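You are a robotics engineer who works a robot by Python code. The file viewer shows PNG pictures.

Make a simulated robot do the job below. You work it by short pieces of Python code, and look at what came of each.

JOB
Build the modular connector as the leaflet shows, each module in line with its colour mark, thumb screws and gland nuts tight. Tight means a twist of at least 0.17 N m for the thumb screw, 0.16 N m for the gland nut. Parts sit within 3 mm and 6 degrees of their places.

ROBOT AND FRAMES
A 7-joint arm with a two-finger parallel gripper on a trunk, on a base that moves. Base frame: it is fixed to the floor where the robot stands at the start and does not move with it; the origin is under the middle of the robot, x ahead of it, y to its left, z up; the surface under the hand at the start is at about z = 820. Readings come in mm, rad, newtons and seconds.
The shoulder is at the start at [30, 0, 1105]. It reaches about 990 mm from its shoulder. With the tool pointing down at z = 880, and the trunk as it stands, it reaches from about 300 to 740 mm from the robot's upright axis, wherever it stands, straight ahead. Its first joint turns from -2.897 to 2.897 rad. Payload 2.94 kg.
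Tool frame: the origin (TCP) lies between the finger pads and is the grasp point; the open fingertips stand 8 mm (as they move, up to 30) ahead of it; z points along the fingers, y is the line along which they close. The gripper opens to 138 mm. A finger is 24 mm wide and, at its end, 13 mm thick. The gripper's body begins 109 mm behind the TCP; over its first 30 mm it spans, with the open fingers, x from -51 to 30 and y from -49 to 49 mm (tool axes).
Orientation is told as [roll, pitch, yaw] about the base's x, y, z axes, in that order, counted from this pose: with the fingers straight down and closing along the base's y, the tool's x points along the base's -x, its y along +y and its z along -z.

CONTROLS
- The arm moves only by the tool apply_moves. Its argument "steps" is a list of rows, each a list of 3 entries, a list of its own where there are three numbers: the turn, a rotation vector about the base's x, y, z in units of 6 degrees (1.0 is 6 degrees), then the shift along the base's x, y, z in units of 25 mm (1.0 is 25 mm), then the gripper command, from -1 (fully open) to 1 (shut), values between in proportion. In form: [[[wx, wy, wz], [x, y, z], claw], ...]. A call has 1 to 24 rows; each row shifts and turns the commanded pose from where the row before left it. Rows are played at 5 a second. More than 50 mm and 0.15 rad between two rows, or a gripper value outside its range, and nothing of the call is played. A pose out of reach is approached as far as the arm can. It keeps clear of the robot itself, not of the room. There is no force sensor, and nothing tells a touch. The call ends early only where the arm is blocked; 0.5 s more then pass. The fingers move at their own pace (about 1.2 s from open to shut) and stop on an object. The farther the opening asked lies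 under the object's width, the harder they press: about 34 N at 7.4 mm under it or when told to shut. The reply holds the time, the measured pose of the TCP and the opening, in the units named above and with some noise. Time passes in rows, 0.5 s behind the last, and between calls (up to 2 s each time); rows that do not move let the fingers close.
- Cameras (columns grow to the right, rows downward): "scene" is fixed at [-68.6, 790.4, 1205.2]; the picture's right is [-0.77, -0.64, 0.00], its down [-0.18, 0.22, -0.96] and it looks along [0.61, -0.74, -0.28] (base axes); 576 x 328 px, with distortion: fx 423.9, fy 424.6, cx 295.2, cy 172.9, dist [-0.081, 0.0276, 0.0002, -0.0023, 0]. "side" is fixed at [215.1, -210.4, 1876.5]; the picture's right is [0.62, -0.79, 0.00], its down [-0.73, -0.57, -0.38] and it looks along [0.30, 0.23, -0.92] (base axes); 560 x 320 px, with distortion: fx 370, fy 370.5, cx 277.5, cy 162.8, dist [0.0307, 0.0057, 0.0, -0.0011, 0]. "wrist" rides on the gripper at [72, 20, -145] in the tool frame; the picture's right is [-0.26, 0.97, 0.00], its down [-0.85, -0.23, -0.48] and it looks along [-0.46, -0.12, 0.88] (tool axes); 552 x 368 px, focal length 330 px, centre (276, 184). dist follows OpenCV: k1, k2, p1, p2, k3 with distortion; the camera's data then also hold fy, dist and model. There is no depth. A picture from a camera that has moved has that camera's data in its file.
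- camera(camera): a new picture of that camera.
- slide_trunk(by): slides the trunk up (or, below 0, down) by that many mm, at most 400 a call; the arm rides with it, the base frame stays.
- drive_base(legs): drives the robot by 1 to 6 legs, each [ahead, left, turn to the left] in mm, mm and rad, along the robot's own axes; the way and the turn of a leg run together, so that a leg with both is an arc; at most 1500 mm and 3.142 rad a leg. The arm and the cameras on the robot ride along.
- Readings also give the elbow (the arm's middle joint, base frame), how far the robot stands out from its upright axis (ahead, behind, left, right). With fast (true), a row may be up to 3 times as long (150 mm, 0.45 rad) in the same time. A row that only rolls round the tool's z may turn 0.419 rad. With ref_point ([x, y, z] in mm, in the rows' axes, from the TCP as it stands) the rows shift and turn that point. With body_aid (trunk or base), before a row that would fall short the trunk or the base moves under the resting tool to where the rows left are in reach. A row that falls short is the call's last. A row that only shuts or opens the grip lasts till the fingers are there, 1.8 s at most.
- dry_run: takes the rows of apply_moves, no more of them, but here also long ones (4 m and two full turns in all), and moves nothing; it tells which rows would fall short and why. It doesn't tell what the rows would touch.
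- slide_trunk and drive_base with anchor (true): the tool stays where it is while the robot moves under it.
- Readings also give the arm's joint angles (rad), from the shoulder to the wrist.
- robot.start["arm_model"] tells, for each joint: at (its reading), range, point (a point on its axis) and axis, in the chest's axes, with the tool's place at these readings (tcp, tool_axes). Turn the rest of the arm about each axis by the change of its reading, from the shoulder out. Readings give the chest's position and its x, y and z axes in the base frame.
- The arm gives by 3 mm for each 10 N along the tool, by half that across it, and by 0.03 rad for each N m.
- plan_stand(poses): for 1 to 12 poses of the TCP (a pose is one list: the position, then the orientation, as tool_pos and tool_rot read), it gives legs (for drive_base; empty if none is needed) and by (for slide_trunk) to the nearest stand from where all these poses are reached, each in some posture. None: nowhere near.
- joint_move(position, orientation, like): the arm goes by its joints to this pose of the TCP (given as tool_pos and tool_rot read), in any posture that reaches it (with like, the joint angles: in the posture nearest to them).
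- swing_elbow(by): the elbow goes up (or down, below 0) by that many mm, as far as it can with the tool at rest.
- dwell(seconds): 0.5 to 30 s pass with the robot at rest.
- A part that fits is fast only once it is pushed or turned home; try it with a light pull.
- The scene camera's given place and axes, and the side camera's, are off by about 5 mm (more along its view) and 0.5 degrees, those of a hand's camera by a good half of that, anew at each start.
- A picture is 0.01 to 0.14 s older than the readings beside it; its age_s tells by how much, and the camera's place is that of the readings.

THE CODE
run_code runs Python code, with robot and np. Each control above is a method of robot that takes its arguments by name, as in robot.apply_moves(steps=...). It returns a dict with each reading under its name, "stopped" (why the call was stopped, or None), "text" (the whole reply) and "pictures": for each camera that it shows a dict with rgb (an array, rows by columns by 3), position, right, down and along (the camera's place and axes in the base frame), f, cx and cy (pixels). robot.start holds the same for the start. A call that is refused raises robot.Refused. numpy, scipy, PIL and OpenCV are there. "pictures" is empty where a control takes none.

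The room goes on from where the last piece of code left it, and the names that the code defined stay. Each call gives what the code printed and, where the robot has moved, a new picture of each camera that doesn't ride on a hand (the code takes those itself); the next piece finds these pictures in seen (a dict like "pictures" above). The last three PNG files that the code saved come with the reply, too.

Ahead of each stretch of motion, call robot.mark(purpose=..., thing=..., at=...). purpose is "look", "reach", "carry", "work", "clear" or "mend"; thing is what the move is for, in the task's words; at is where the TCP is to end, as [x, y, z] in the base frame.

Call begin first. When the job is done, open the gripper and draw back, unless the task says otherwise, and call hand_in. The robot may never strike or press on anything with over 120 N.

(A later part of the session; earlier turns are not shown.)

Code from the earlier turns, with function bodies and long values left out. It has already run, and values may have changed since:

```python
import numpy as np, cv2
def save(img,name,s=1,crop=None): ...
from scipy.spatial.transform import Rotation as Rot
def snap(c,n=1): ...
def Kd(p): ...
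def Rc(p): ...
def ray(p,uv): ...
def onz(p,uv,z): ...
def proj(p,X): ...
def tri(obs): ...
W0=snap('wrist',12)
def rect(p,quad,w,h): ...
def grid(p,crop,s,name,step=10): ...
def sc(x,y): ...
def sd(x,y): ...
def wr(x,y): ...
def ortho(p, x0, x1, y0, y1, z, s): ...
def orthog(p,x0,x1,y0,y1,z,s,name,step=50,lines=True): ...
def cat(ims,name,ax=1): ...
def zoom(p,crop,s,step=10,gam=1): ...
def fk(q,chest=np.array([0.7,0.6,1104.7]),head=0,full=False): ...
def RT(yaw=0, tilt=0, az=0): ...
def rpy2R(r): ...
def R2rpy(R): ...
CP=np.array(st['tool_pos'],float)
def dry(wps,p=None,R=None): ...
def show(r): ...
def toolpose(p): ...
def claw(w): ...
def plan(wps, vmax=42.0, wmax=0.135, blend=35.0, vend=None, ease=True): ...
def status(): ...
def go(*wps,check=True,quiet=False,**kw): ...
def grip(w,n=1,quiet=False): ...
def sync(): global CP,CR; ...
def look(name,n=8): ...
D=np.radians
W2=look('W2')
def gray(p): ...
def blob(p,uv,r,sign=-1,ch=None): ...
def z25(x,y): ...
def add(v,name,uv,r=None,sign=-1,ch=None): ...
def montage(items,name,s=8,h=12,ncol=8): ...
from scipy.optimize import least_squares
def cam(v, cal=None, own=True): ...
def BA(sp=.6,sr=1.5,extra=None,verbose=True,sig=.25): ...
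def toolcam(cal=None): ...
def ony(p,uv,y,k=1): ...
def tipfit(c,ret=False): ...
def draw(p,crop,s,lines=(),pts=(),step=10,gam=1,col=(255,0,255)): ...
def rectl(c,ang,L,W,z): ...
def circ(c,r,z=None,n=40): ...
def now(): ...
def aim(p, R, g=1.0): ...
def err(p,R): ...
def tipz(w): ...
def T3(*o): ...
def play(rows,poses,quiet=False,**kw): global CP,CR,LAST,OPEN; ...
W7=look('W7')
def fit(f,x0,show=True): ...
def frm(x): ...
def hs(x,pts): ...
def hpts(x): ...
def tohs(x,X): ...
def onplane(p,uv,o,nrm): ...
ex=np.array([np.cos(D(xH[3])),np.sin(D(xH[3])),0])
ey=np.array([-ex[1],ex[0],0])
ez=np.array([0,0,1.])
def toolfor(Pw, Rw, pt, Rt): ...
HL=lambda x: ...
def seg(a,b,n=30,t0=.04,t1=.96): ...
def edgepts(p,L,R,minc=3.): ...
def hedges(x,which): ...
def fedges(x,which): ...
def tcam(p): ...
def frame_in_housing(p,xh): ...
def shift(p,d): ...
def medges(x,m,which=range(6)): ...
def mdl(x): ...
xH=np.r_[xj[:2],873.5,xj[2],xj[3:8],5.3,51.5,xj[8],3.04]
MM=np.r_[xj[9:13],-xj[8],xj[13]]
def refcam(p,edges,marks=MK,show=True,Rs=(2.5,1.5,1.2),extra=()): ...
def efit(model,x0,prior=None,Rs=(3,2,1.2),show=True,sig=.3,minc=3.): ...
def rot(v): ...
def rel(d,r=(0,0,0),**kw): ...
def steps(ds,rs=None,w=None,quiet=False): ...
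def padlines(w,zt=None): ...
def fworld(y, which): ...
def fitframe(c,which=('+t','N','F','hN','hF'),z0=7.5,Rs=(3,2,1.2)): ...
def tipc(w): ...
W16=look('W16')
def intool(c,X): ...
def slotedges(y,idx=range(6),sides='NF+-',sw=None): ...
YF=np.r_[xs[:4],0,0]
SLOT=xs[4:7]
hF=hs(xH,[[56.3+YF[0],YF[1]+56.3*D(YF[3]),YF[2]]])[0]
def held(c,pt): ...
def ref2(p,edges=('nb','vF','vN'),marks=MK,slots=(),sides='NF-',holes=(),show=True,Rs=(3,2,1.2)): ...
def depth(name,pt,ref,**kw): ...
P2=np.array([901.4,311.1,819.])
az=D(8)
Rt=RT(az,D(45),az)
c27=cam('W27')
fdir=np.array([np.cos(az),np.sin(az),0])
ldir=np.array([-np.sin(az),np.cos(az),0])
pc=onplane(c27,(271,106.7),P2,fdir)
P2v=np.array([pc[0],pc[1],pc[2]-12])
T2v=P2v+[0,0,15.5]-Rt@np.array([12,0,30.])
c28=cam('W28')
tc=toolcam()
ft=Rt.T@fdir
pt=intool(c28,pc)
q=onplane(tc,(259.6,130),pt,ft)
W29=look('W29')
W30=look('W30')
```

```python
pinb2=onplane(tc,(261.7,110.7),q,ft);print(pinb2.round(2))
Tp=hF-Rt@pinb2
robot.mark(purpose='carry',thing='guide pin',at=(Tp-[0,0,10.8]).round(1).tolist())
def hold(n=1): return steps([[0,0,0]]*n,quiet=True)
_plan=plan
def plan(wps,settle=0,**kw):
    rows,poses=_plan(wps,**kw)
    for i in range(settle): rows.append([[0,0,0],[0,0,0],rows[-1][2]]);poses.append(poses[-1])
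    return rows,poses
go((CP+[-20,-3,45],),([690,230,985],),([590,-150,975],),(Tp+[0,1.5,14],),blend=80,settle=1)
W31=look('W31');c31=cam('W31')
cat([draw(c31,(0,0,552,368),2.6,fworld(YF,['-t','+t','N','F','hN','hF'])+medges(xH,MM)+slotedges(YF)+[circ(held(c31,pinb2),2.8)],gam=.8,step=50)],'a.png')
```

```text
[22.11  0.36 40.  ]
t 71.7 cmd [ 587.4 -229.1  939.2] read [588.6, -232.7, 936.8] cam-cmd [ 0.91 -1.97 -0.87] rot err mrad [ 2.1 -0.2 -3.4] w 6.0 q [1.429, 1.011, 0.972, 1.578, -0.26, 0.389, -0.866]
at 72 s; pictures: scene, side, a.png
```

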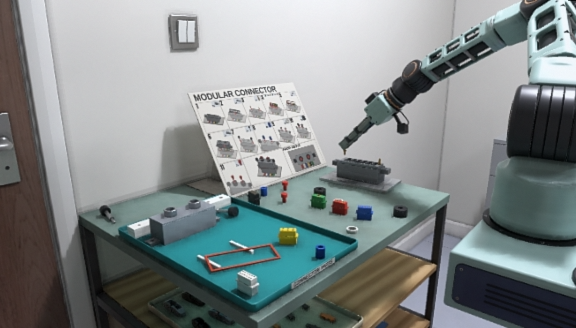

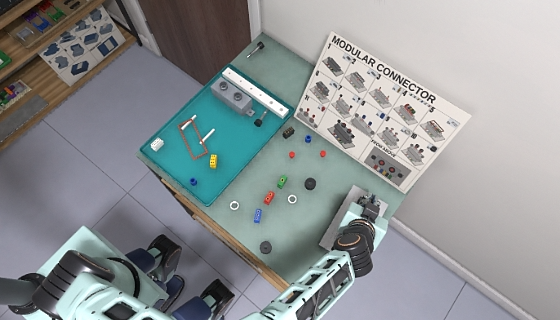

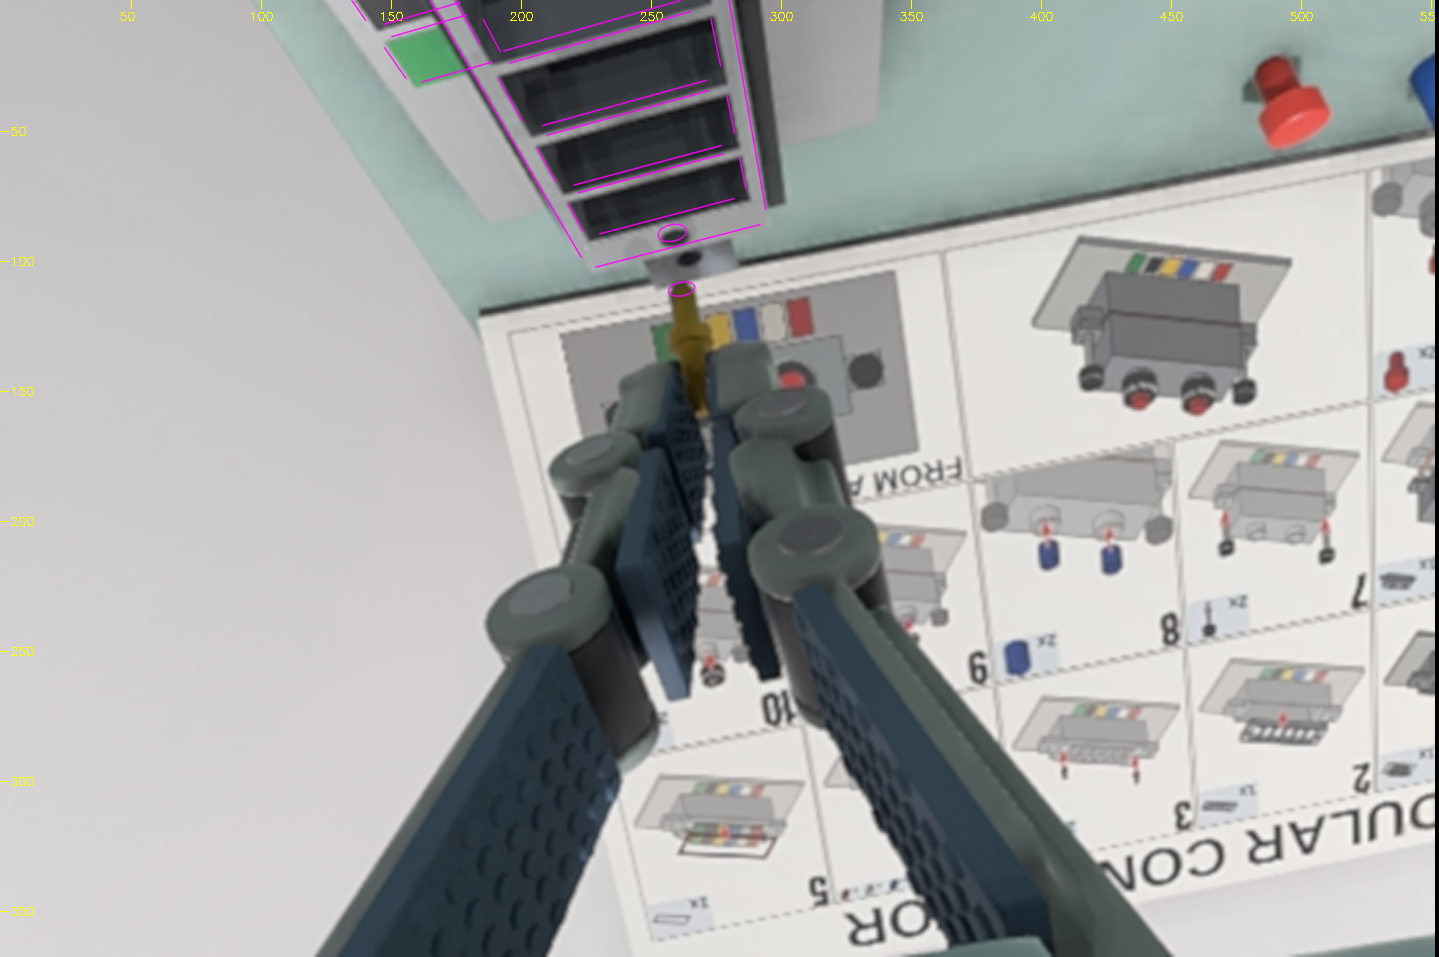

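```python
def reffar(p,show=True):
    c=cam(p);E=slotedges(YF,range(3),'NF+-')+fworld(YF,['hF'])+hedges(xH,['eF'])+medges(xH,MM,[0])[::2]
    d=efit(lambda d:[(shift(c,d),L) for L in E],np.zeros(6),lambda d:d/[1,1,1,1.5,1.5,1.5],Rs=(2.5,1.5,1.2),sig=.5,show=show);return shift(c,d)
c31=reffar(W31)
hpx=blob(W31,(258.5,89.3),7);print(hpx,proj(c31,hF))
print('tip-hole',(held(c31,pinb2)-hF).round(2),'true-cmd',(c31['tp']-CP).round(2))
cat([draw(c31,(210,45,310,165),8,fworld(YF,['hF'])+slotedges(YF,range(3))+hedges(xH,['eF'])+[circ(held(c31,pinb2),2.8)],gam=.8)],'a.png')
```

```text
x [ 2.17 -0.22 -1.64 -1.39  3.15 -0.34] n 153 rms 0.66 bad edges [(0, 0.83), (1, -1.49), (9, 0.46), (12, -0.55), (14, -1.68), (15, 1.25)]
[259.1670247   90.37590537] [[258.80361968  89.61332853]]
tip-hole [ 2.95 -0.71 11.45] true-cmd [ 3.08 -2.19 -2.51]
at 72 s; pictures: a.png
```

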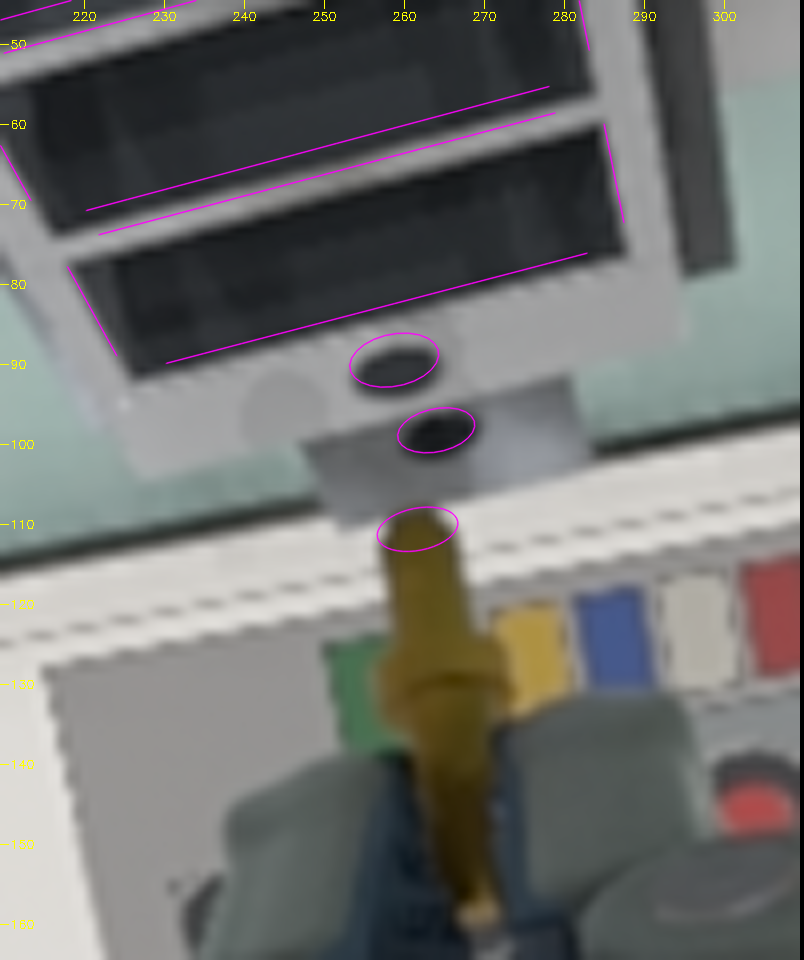

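```python
eFw=hs(xH,[[xH[8]/2,0,0]])[0];eNw=hs(xH,[[-xH[8]/2,0,0]])[0]
def reffar(p,show=True):
    c=cam(p);uv=blob(p,proj(c,hF)[0]+[0,1],7.5)
    d0=least_squares(lambda d:np.r_[(proj(shift(c,d),hF)[0]-uv)/.2,d/[1,1,1,1.5,1.5,1.5]],np.zeros(6)).x
    def m(x):
        y=YF+np.r_[x[6:8],0,x[8],0,0]
        return [(shift(c,x[:6]),L) for L in slotedges(y,range(3),'NF+-')+fworld(y,['hF'])+hedges(xH,['eF'])]
    x=efit(m,np.r_[d0,0,0,0],lambda x:x/[1,1,1,1.5,1.5,1.5,.4,.4,.2],Rs=(1.5,1.2,1.),sig=.5,show=show);c=shift(c,x[:6]);c['hF']=hF+x[6]*ex+(x[7]+56.3*D(x[8]))*ey;c['y']=YF+np.r_[x[6:8],0,x[8],0,0];return c
c31=reffar(W31)
print('tip-hole',(held(c31,pinb2)-c31['hF']).round(2),'true-cmd',(c31['tp']-CP).round(2))
cat([draw(c31,(190,5,310,125),8,fworld(c31['y'],['hF'])+slotedges(c31['y'],range(3))+hedges(xH,['eF'])+[circ(held(c31,pinb2),2.8)],gam=.8)],'a.png')
```

```text
x [ 0.75 -0.62 -1.27  0.07  0.2   0.13 -1.12 -0.21 -0.13] n 116 rms 0.37 bad edges [(0, 0.46)]
tip-hole [ 2.74 -0.59 11.86] true-cmd [ 1.66 -2.59 -2.14]
at 72 s; pictures: a.png
```

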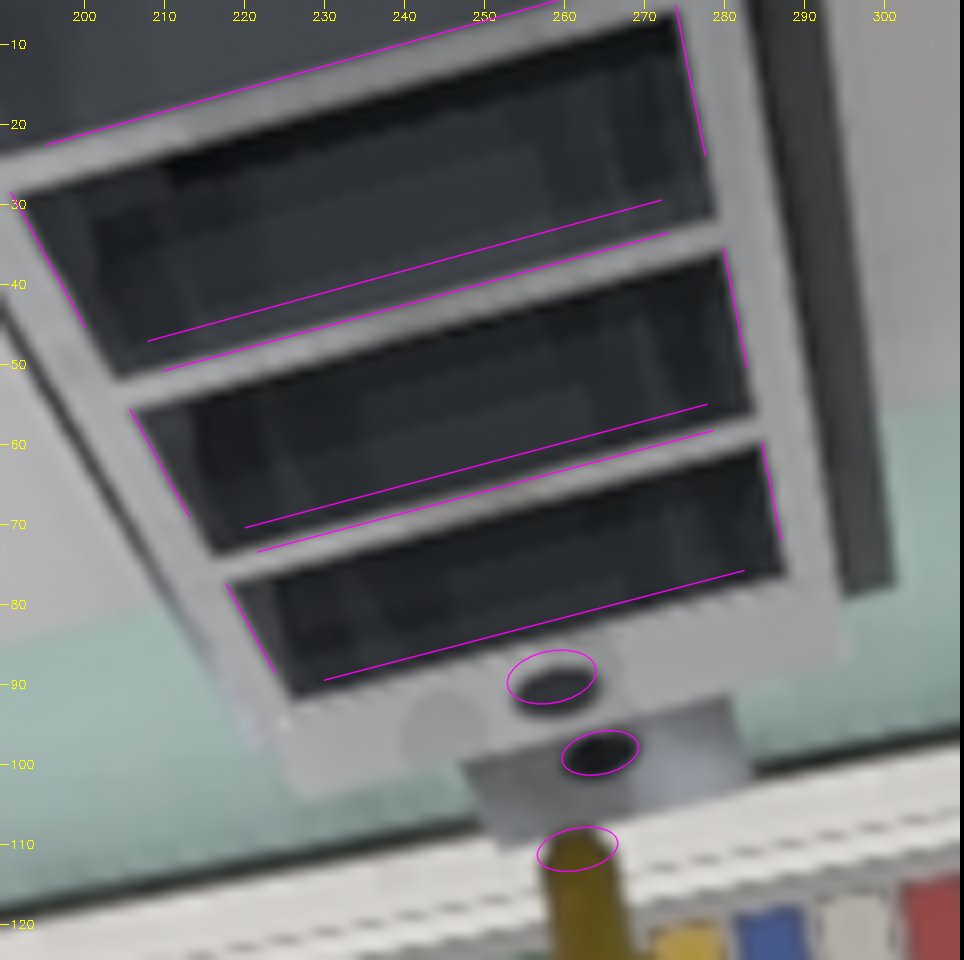

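```python
def slotc(y,i):
    pit,w,l=SLOT;c=(2.5-i)*pit;R=rot([y[4],y[5],y[3]])
    return hs(xH,np.array([[c+w/2,-l/2,0],[c+w/2,l/2,0],[c-w/2,-l/2,0],[c-w/2,l/2,0]])@R.T+y[:3])
uvs=np.array([(226.2,91.8),(287.8,76.6),(217.8,77),(284.7,60.2),(216.2,74.2),(284,56.8),(205.8,55.6),(280,35.6),(204,52),(279.3,31.7),(190.8,28.8),(274,5),(259.2,90.7),(264.4,98.4)])
c=cam(W31)
def f(x):
    y=YF+np.r_[x[6:8],0,x[8],0,0];X=np.r_[slotc(y,0),slotc(y,1),slotc(y,2),[hF+x[6]*ex+(x[7]+56.3*D(x[8]))*ey],[eFw]]
    return np.r_[((proj(shift(c,x[:6]),X)-uvs)/.4).ravel(),x/[3,3,3,2,2,2,.4,.4,.2]]
x=fit(f,np.zeros(9));X31=x
def reffar(p,x0,show=True):
    c=cam(p)
    def m(x):
        y=YF+np.r_[x[6:8],0,x[8],0,0]
        return [(shift(c,x[:6]),L) for L in slotedges(y,range(3),'NF+-')+fworld(y,['hF'])+hedges(xH,['eF'])]
    x=efit(m,x0,lambda x:x/[3,3,3,2,2,2,.4,.4,.2],Rs=(1.2,1.),sig=.5,show=show);c=shift(c,x[:6]);c['hF']=hF+x[6]*ex+(x[7]+56.3*D(x[8]))*ey;c['y']=YF+np.r_[x[6:8],0,x[8],0,0];c['x']=x;return c
c31=reffar(W31,x)
print('tip-hole',(held(c31,pinb2)-c31['hF']).round(2),'true-cmd',(c31['tp']-CP).round(2))
cat([draw(c31,(190,5,310,125),8,fworld(c31['y'],['hF'])+slotedges(c31['y'],range(3))+hedges(xH,['eF'])+[circ(held(c31,pinb2),2.8)],gam=.8)],'a.png')
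```

```text
x [-0.56 -0.53 -0.79 -0.67 -2.31  0.5   0.37 -0.07 -0.13] 
sd [0.67 0.26 0.32 2.   3.05 1.88 0.52 0.25 0.16] 
res [ 0.2  2.1  0.4  0.1  0.1  0.5 -0.3 -1.6  0.1  0.3 -0.1 -1.1  0.3 -0.2 -0.4 -0.4 -0.1 -0.2 -0.6 -0.6  0.7 -0.7 -0.3  0.8 -0.   0.9  0.1  1.2 -0.2 -0.2 -0.3
 -0.3 -1.2  0.2  0.9 -0.2 -0.7]
x [-0.65 -0.69 -0.94  0.46 -3.49  0.47  0.3  -0.16 -0.14] n 158 rms 0.21 bad edges []
tip-hole [ 0.1  -0.81 12.24] true-cmd [ 0.26 -2.66 -1.81]
at 72 s; pictures: a.png
```

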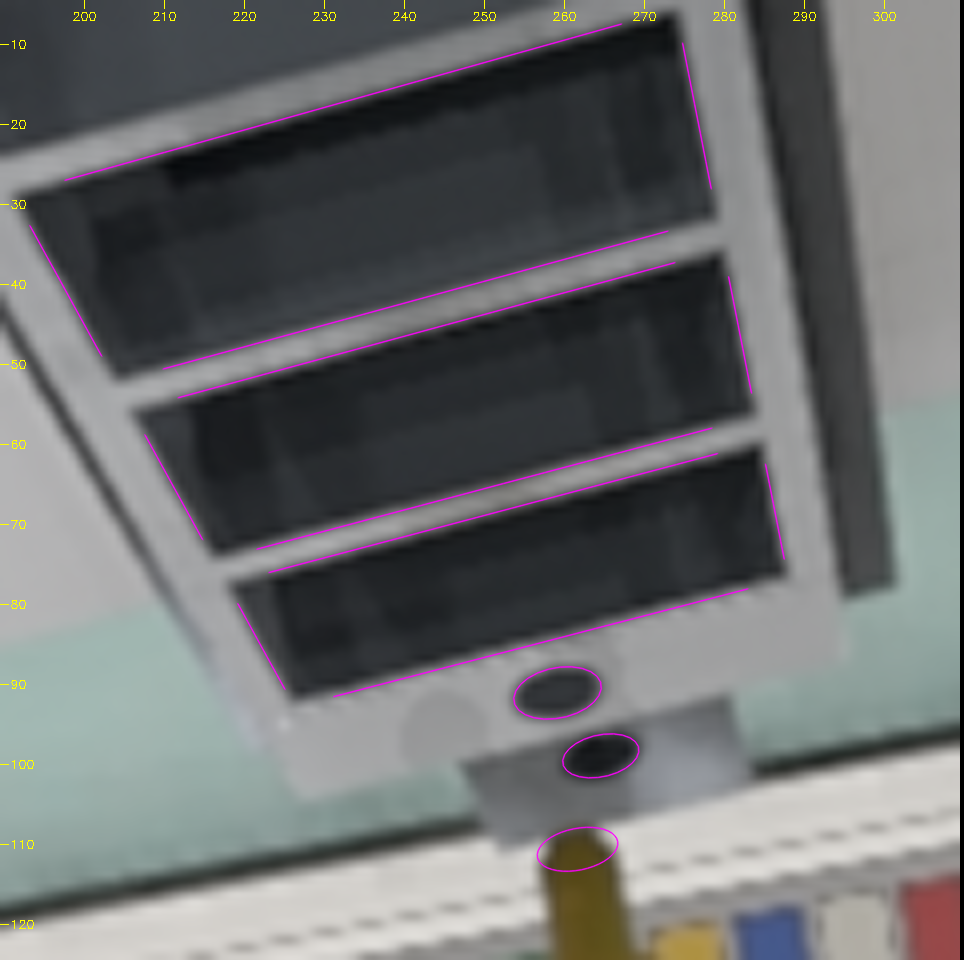

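```python
def track(p,prev,E,prior=(3,3,3,2,2,2),rng=3.,show=False):
    # coarse search of the picture shift for model edges E, then edge fit of the camera's place
    c=cam(p);uvs=[];ns=[]
    for L in E:
        uv=proj(c,L);t=np.gradient(uv,axis=0);t/=np.linalg.norm(t,axis=1)[:,None]+1e-9;uvs.append(uv);ns.append(np.stack([-t[:,1],t[:,0]],1))
    X=np.concatenate(E);nn=np.concatenate(ns);img=np.asarray(p['rgb'],float)
    from scipy.ndimage import gaussian_filter
    gx=gaussian_filter(img,(.7,.7,0),order=(0,1,0));gy=gaussian_filter(img,(.7,.7,0),order=(1,0,0))
    best=None;g=np.arange(-rng,rng+.01,.5)
    uv0=proj(c,X);J=[proj(shift(c,np.r_[e,0,0,0]),X)-uv0 for e in np.eye(3)]
    for a in g:
        for b in g:
            for cc in g[::2]:
                uv=uv0+a*J[0]+b*J[1]+cc*J[2];i=np.clip(np.round(uv).astype(int),0,[551,367])
                sc_=np.mean(np.sqrt(np.linalg.norm(gx[i[:,1],i[:,0]]*nn[:,:1]+gy[i[:,1],i[:,0]]*nn[:,1:],axis=1)))*(1-.002*(a*a+b*b+cc*cc))
                if best is None or sc_>best[0]: best=(sc_,a,b,cc)
    d=efit(lambda d:[(shift(c,d),L) for L in E],np.r_[best[1:],0,0,0],lambda d:d/np.array(prior),Rs=(1.5,1.2,1.),sig=.5,show=False)
    c=shift(c,d);c['d']=d;c['rms']=efit.rms
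    if show: print('shift',d.round(2),'rms',round(efit.rms,2))
    return c
YF=c31['y'].copy();hF=c31['hF'].copy()
EF=slotedges(YF,range(3),'NF+-')
rel([-.1,.6,-13.3],vmax=6)
W32=look('W32');c32=track(W32,None,EF,show=True)
print('tip-hole',(held(c32,pinb2)-hF).round(2),'true-cmd',(c32['tp']-CP).round(2))
cat([zoom(W32,(225,80,300,150),11,gam=.8),draw(c32,(225,80,300,150),11,fworld(YF,['hF'])+EF+[circ(held(c32,pinb2),2.8)],gam=.8)],'a.png')
```

```text
t 72.7 cmd [ 587.3 -228.5  925.9] read [589.3, -231.8, 924.1] cam-cmd [ 1.19 -1.93 -1.41] rot err mrad [ 1.3 -1.9 -0.9] w 6.0 q [1.424, 1.03, 0.962, 1.583, -0.267, 0.367, -0.873]
shift [-0.28  0.   -0.14  0.71 -1.96 -0.73] rms 0.14
tip-hole [ 0.66  0.51 -0.79] true-cmd [ 0.91 -1.93 -1.54]
at 73 s; pictures: scene, side, a.png
```

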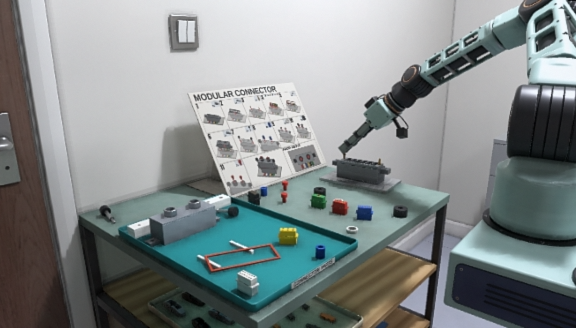

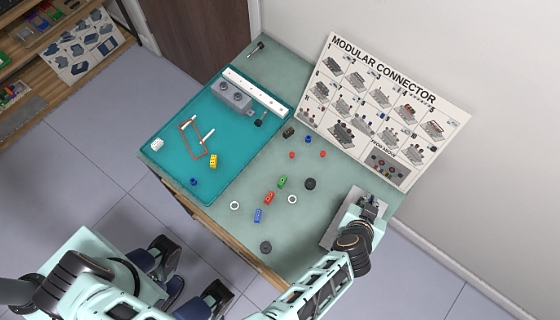

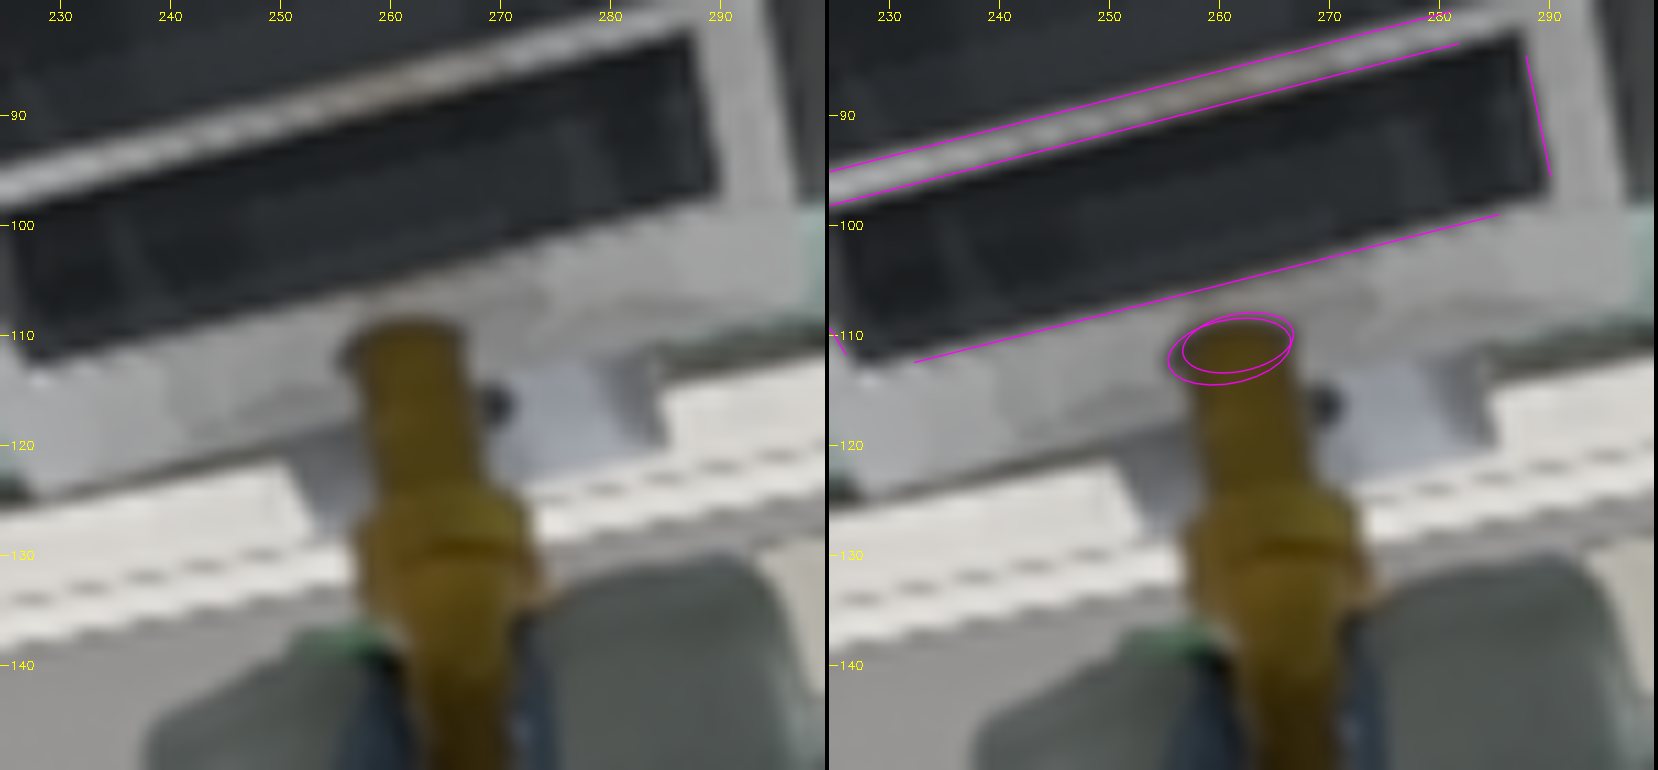

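```python
robot.mark(purpose='work',thing='guide pin',at=(CP-[0,0,10]).round(1).tolist())
steps([[-.3,-.4,-1],[0,0,-2.5],[0,0,-3]],quiet=True)
W33=look('W33',5);c33=track(W33,None,EF,show=True);dd=held(c33,pinb2)-hF
print('tip-hole',dd.round(2),'true-cmd',(c33['tp']-CP).round(2))
if dd[2]<-5:
    steps([[0,0,-3],[0,0,-3],[0,0,-2.5]],quiet=True)
    W34=look('W34',5);c34=track(W34,None,EF,show=True);dd=held(c34,pinb2)-hF
    print('tip-hole',dd.round(2),'true-cmd',(c34['tp']-CP).round(2))
    cat([zoom(W33,(225,90,300,170),10,gam=.8),zoom(W34,(225,90,300,170),10,gam=.8)],'a.png')
else: cat([zoom(W33,(225,90,300,170),10,gam=.8)],'a.png')
```

```text
shift [ 0.62  0.38 -0.85  0.78 -2.92 -0.  ] rms 0.15
tip-hole [ 0.7  -0.11 -7.56] true-cmd [ 1.26 -2.18 -1.81]
shift [ 0.68  1.29  0.06  0.55 -2.5  -0.06] rms 0.16
tip-hole [  1.21  -0.06 -11.01] true-cmd [ 1.62 -2.13  3.19]
at 74 s; pictures: scene, side, a.png
```

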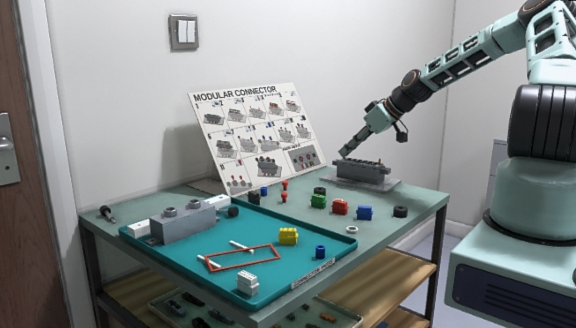

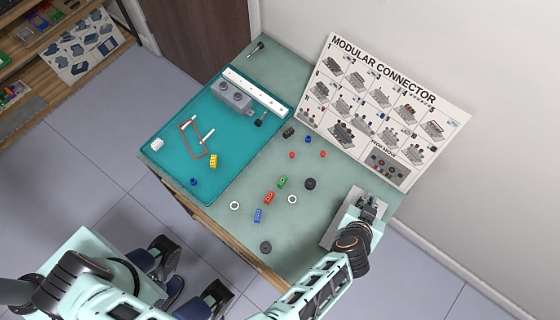

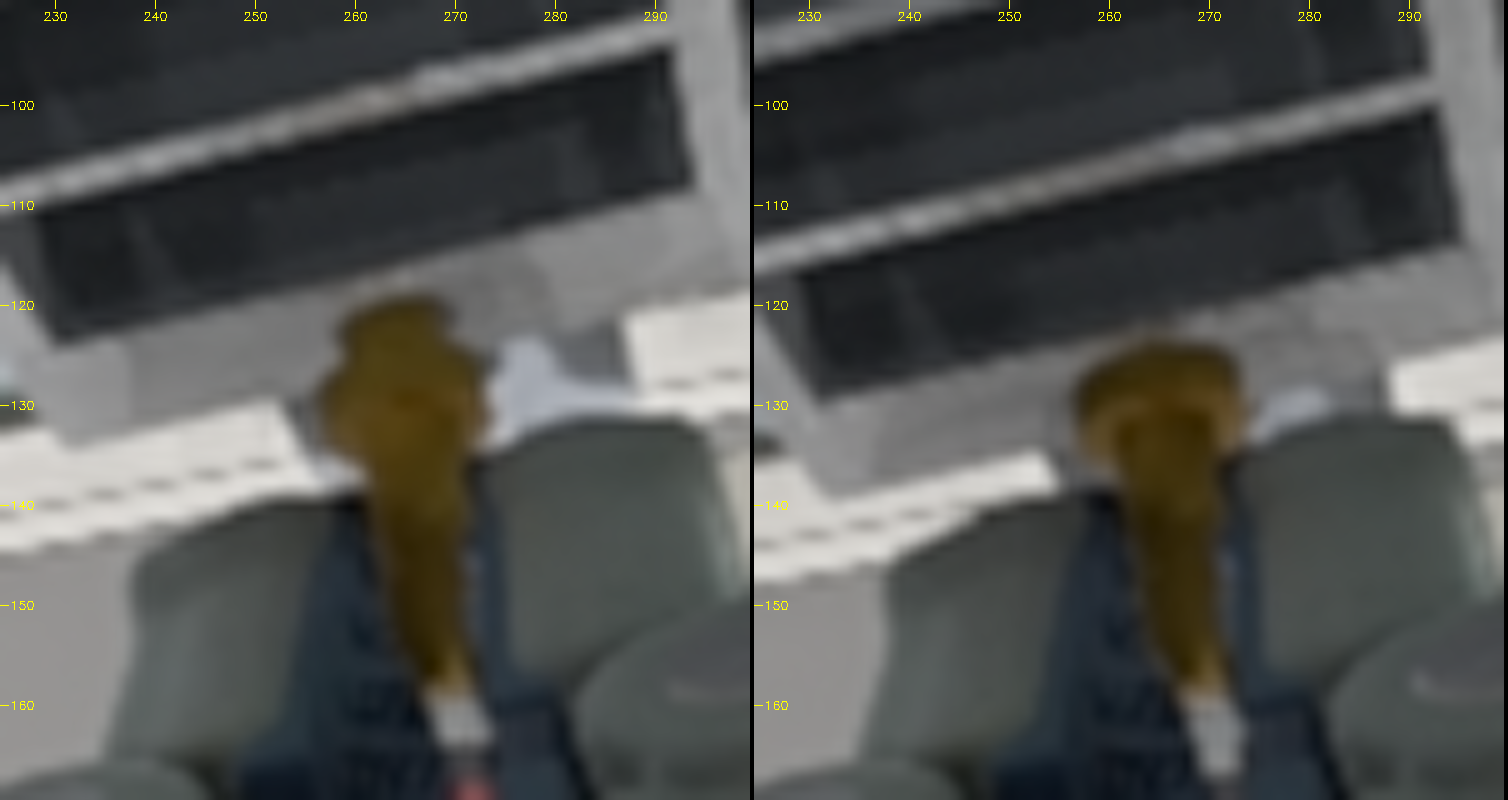

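```python
robot.mark(purpose='clear',thing='guide pin',at=(CP+[-25,0,45]).round(1).tolist())
steps([[0,0,4]],quiet=True);grip(24,quiet=True)
cat([cat([zoom(W16,(48,140,140,200),8,gam=.55),zoom(W16,(385,230,465,305),6.4,gam=.9)],None),cat([zoom(W7,(290,215,450,285),6,gam=.8),zoom(W2,(0,310,90,365),7,gam=.8)],None)],'a.png',0)
cat([zoom(W0,(100,110,200,245),6,gam=.8),zoom(W0,(270,110,325,160),7,gam=.8),zoom(W0,(415,15,460,70),7,gam=1.5)],'b.png')
```

```text
at 76 s; pictures: scene, side, a.png, b.png
```

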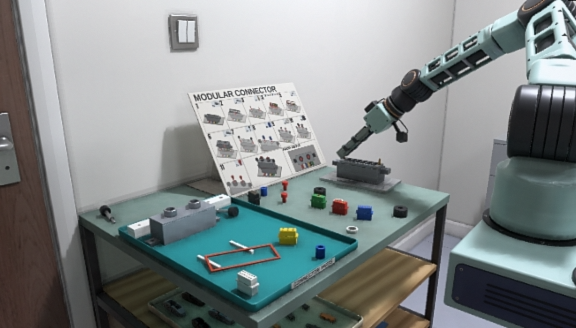

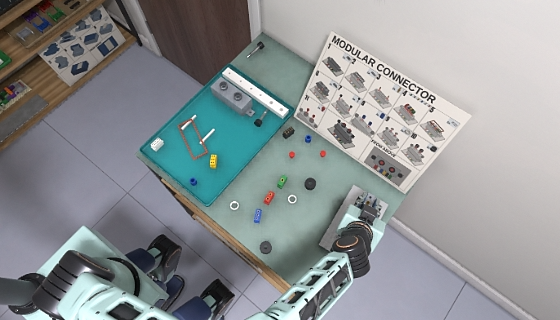

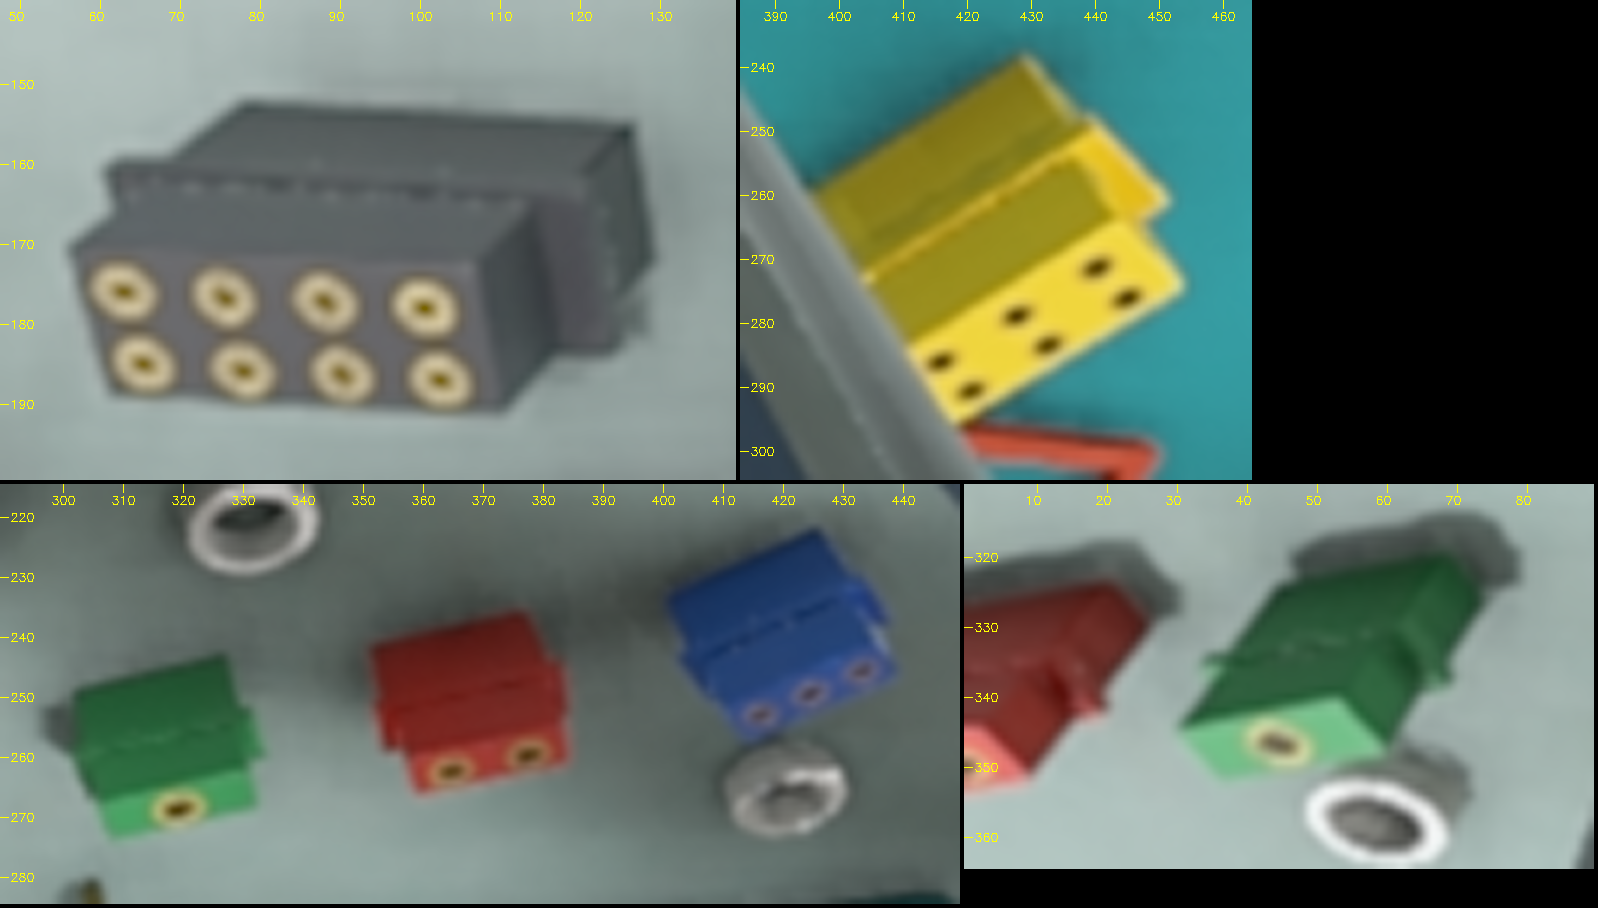

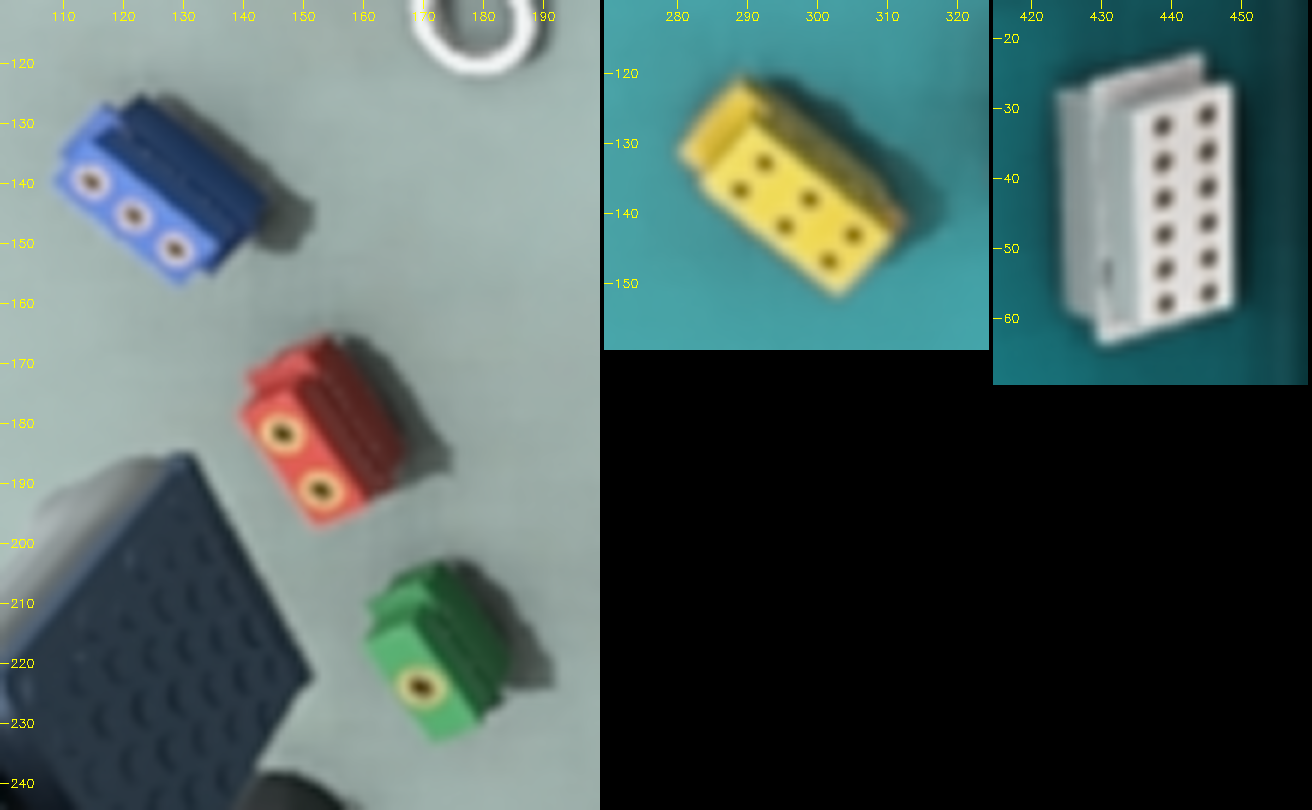

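```python
def pose(x,pts):
    c,s=np.cos(D(x[3])),np.sin(D(x[3]));return np.array(pts,float)@np.array([[c,s,0],[-s,c,0],[0,0,1]])+np.array(x[:3])
c16=cam('W16')
def mp(x):
    Lu,Wu,Lf,Wf,hu,Lb,Wb,H=x[4:12]
    return pose(x,[[Lu/2,-Wu/2,0],[-Lu/2,-Wu/2,0],[-Lu/2,Wu/2,0],[Lu/2,Wu/2,0],[Lf/2,-Wf/2,-hu],[-Lf/2,-Wf/2,-hu],[-Lf/2,Wf/2,-hu],[Lb/2,-Wb/2,-H],[-Lb/2,-Wb/2,-H],[-Lb/2,Wb/2,-H]])
uv=np.array([(56,170.8),(106.6,172.3),(110.8,191),(61.5,188.7),(60.4,161),(121,163.5),(124.5,183.8),(78,152),(126.6,154.8),(129.6,172)])
xm=fit(lambda x:np.r_[((proj(c16,mp(x))-uv)/.5).ravel(),(x[2]-850.2)/.2,(x[9]-34)/.3,(x[10]-14)/.3],[657,90,850,-10,33,14,40,16,12,34,14,30])
tops={'green':[(160.5,215.5),(167.5,211.3),(179,229.5),(172,233.3)],'red':[(139,178),(146.5,173.3),(160,193.3),(152.5,197.5)],'blue':[(108.3,139.5),(114.5,133),(135.5,150),(129.5,157.3)],'yellow':[(283.3,135.3),(291.3,127.3),(311,143.5),(303,152)],'white':[(434.5,30),(448.6,26.2),(449,58.2),(435.3,61.3)]}
MOD={}
for k,t in tops.items():
    z=850.2 if k in('green','red','blue') else 853.2
    C=np.array([onz(cam('W0'),u_,z) for u_ in t]);e=(C[2]+C[3]-C[0]-C[1])/2
    MOD[k]=np.r_[C.mean(0),np.degrees(np.arctan2(e[1],e[0]))];print(k,MOD[k].round(1),np.linalg.norm(e).round(1),np.linalg.norm(C[1]-C[0]).round(1))
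MOD['black']=xm[:4]
T3(('W0',(297.2,139.8)),('W16',(430.3,281.2)))
```

```text
x [656.87  90.42 850.18 -12.53  31.03  13.05  38.87  14.91  11.97  33.75  13.88  28.1 ] 
sd [0.24 0.18 0.2  0.42 0.33 0.41 0.41 0.45 0.41 0.34 0.29 0.52] 
res [ 0.1 -0.6  0.3  0.8 -0.3 -0.1 -0.   0.4 -0.2 -0.2 -0.4  0.1  0.2 -0.3 -0.8  0.3  0.3 -0.9  0.7  0.4 -0.1 -0.8 -0.4]
green [514.    8.3 850.2   5.3] 32.9 12.9
red [452.1   6.8 850.2   7.4] 32.3 13.0
blue [390.4  -1.  850.2  27.1] 31.3 12.7
yellow [439.4 210.7 853.2  34. ] 32.7 13.9
white [374.8 384.8 853.2  -0.6] 32.3 14.4
[439.1 210.6 854.2] [array([-0., -0.]), array([-0.1,  0.1])]
at 76 s; pictures: none, as the robot has not moved
```

```python
MS=np.array([31.1,13.1,38.9,14.9,12.,33.8,13.9,28.1,2.])
BIAS=np.array([.5,-1.7,-.9])   # true minus commanded, at rest in free air
def mtop(x,ms=None):
    ms=MS if ms is None else ms;a,b=ms[0]/2,ms[1]/2
    return [pose(x,L) for L in (seg([-a,-b,0],[a,-b,0],24),seg([-a,b,0],[a,b,0],24),seg([a,-b,0],[a,b,0],10,.1,.9),seg([-a,-b,0],[-a,b,0],10,.1,.9))]
def mwire(x):
    return [rectl(x,D(x[3]),MS[0],MS[1],x[2]),rectl(x,D(x[3]),MS[2],MS[3],x[2]-MS[4]),rectl(x,D(x[3]),MS[5],MS[6],x[2]-MS[7])]
from scipy.ndimage import gaussian_filter
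def coarse(c,Efun,cands,pen=0.):
    img=np.asarray(c['rgb'],float);gx=gaussian_filter(img,(.8,.8,0),order=(0,1,0));gy=gaussian_filter(img,(.8,.8,0),order=(1,0,0));best=None
    E0=Efun(cands[0]);ln=[len(L) for L in E0]
    for x in cands:
        E=Efun(x);uv=proj(c,np.concatenate(E));nn=[];k=0
        for l in ln:
            t=np.gradient(uv[k:k+l],axis=0);k+=l;t/=np.linalg.norm(t,axis=1)[:,None]+1e-9;nn.append(np.stack([-t[:,1],t[:,0]],1))
        nn=np.concatenate(nn);i=np.clip(np.round(uv).astype(int),0,[img.shape[1]-1,img.shape[0]-1])
        s=np.mean(np.sqrt(np.linalg.norm(gx[i[:,1],i[:,0]]*nn[:,:1]+gy[i[:,1],i[:,0]]*nn[:,1:],axis=1)))
        if best is None or s>best[0]: best=(s,np.array(x,float))
    return best[1]
def findmod(c,x0,rng=3.):
    g=np.arange(-rng,rng+.01,.5)
    x=coarse(c,mtop,[x0+[a,b,0,t] for a in g for b in g for t in (-2,0,2)])
    return efit(lambda x:[(c,L) for L in mtop(x)],x,lambda x:[(x[2]-x0[2])/.3],Rs=(1.5,1.2))
def around(c,X,h=45): 
    uv=proj(c,X)[0];return (uv[0]-h*1.3,uv[1]-h,uv[0]+h*1.3,uv[1]+h)
def modpose(x,side):
    R=RT(D(x[3]+side));return x[:3]+[0,0,21.9]+3.5*R[:,0],R
robot.mark(purpose='reach',thing='green module',at=modpose(MOD['green'],90)[0].round(1).tolist())
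T,R=modpose(MOD['green'],90)
go((CP+[-22,-3,40],),([520,-60,960],RT(D(70),D(8),az),50),(T-BIAS+[0,0,32],R),blend=50,settle=1)
W35=look('W35');c=cam('W35');x=findmod(c,MOD['green'])
cat([draw(c,around(c,x[:3],60),7,mwire(x),gam=.8)],'a.png')
```

```text
t 79.4 cmd [513.8   6.6 905. ] read [515.9, 4.4, 902.7] cam-cmd [-0.58 -0.   -1.42] rot err mrad [-3.9  2.8 -2.5] w 50.0 q [0.915, 0.822, 0.942, 1.705, -0.768, 1.03, -1.358]
x [515.15   6.59 850.39   8.5 ] n 61 rms 0.62 bad edges [(1, 1.07), (3, 0.45)]
at 79 s; pictures: scene, side, a.png
```

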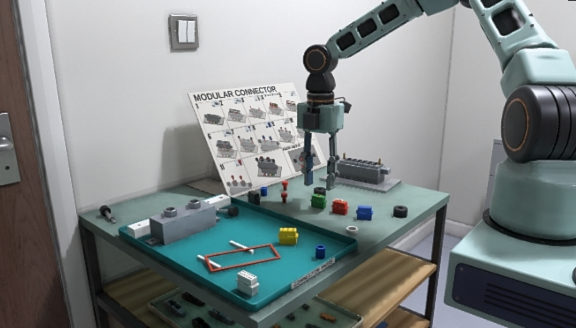

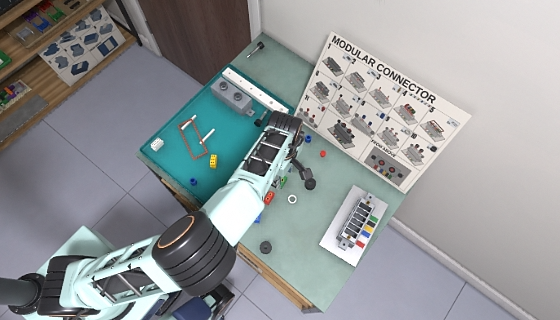

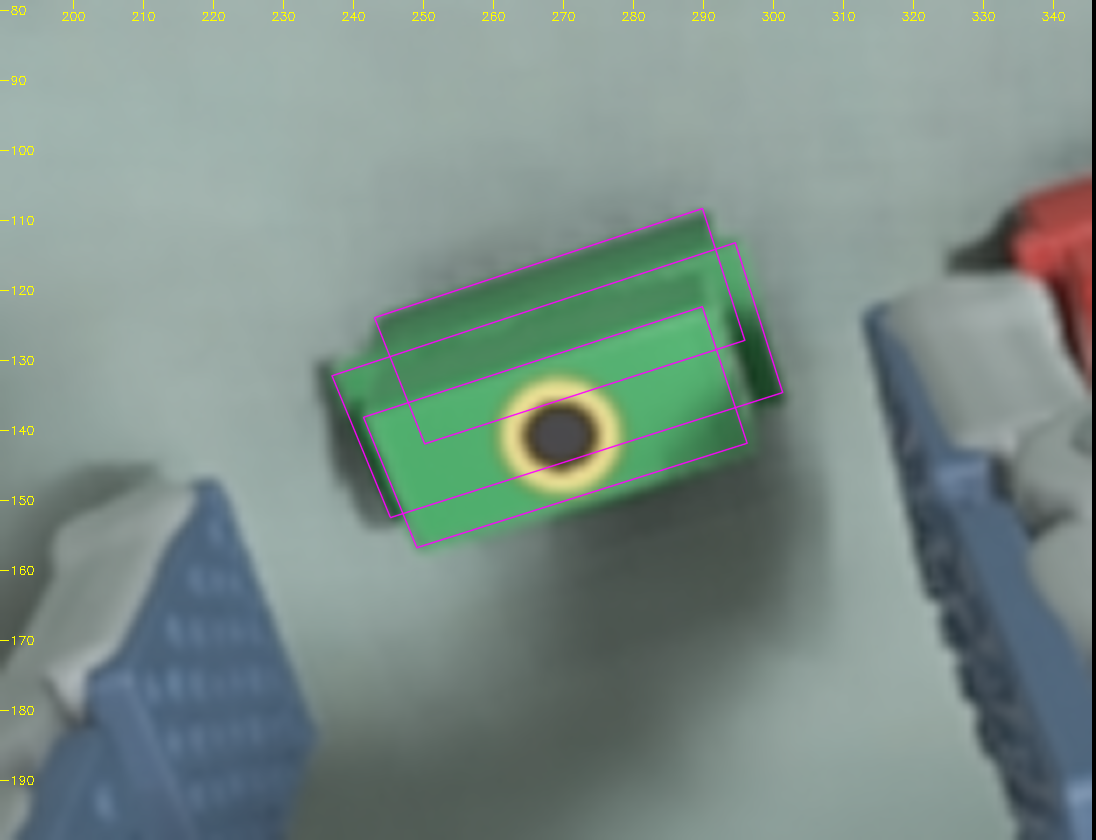

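```python
xx=efit(lambda x:[(c,L) for L in mtop(x[:4],x[4:6])],np.r_[514.8,7.2,850.4,7.5,32,14],lambda x:[(x[2]-850.4)/.05],Rs=(2,1.5,1.2))
MS[0:2]=xx[4:6];x=xx[:4]
T,R=modpose(x,90)
go((CP+T-c['tp'],R),vmax=22,quiet=True);grip(20)
W36=look('W36')
def mhand(x):
    # x: top centre in tool, rotation (deg) about tool axes
    return Rot.from_rotvec(D(np.array(x[3:6]))).as_matrix()@np.array([[0,1,0],[1,0,0],[0,0,-1.]])
def mhe(x,ms=None,which=('nt','ft','nb','vl','vr','fl')):
    ms=MS if ms is None else ms;a,b,af,bf,hu,ab,bb,H,tf=ms[0]/2,ms[1]/2,ms[2]/2,ms[3]/2,ms[4],ms[5]/2,ms[6]/2,ms[7],ms[8]
    E={'nt':seg([-a,b,0],[a,b,0],24),'ft':seg([-a,-b,0],[a,-b,0],24),'nb':seg([-ab,bb,-H],[ab,bb,-H],24),'vl':seg([-ab,bb,-H],[-ab,bb,-H+6],5),'vr':seg([ab,bb,-H],[ab,bb,-H+6],5),'fl':seg([-af,bf,-hu],[af,bf,-hu],24),
       'l':seg([-a,-b,0],[-a,b,0],10,.1,.9),'r':seg([a,-b,0],[a,b,0],10,.1,.9)}
    R=mhand(x);return [E[w]@R.T+x[:3] for w in which]
x0=np.r_[-3.5,0,21.9,0,0,0]
cat([draw(tcam(W36),(220,110,330,200),10,mhe(x0,which=('nt','ft','nb','vl','vr','fl','l','r')),gam=.8)],'a.png')
```

```text
x [514.4    6.91 850.4    7.96  32.58  14.  ] n 68 rms 0.23 bad edges []
t 81.2 cmd [515.5   3.4 873.7] read [517.1, 1.2, 871.5] cam-cmd [ 2.11 -0.43 -3.61] rot err mrad [-1.9  4.9 -1.4] w 32.0 q [0.904, 0.888, 0.923, 1.703, -0.834, 0.997, -1.372]
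at 81 s; pictures: scene, side, a.png
```

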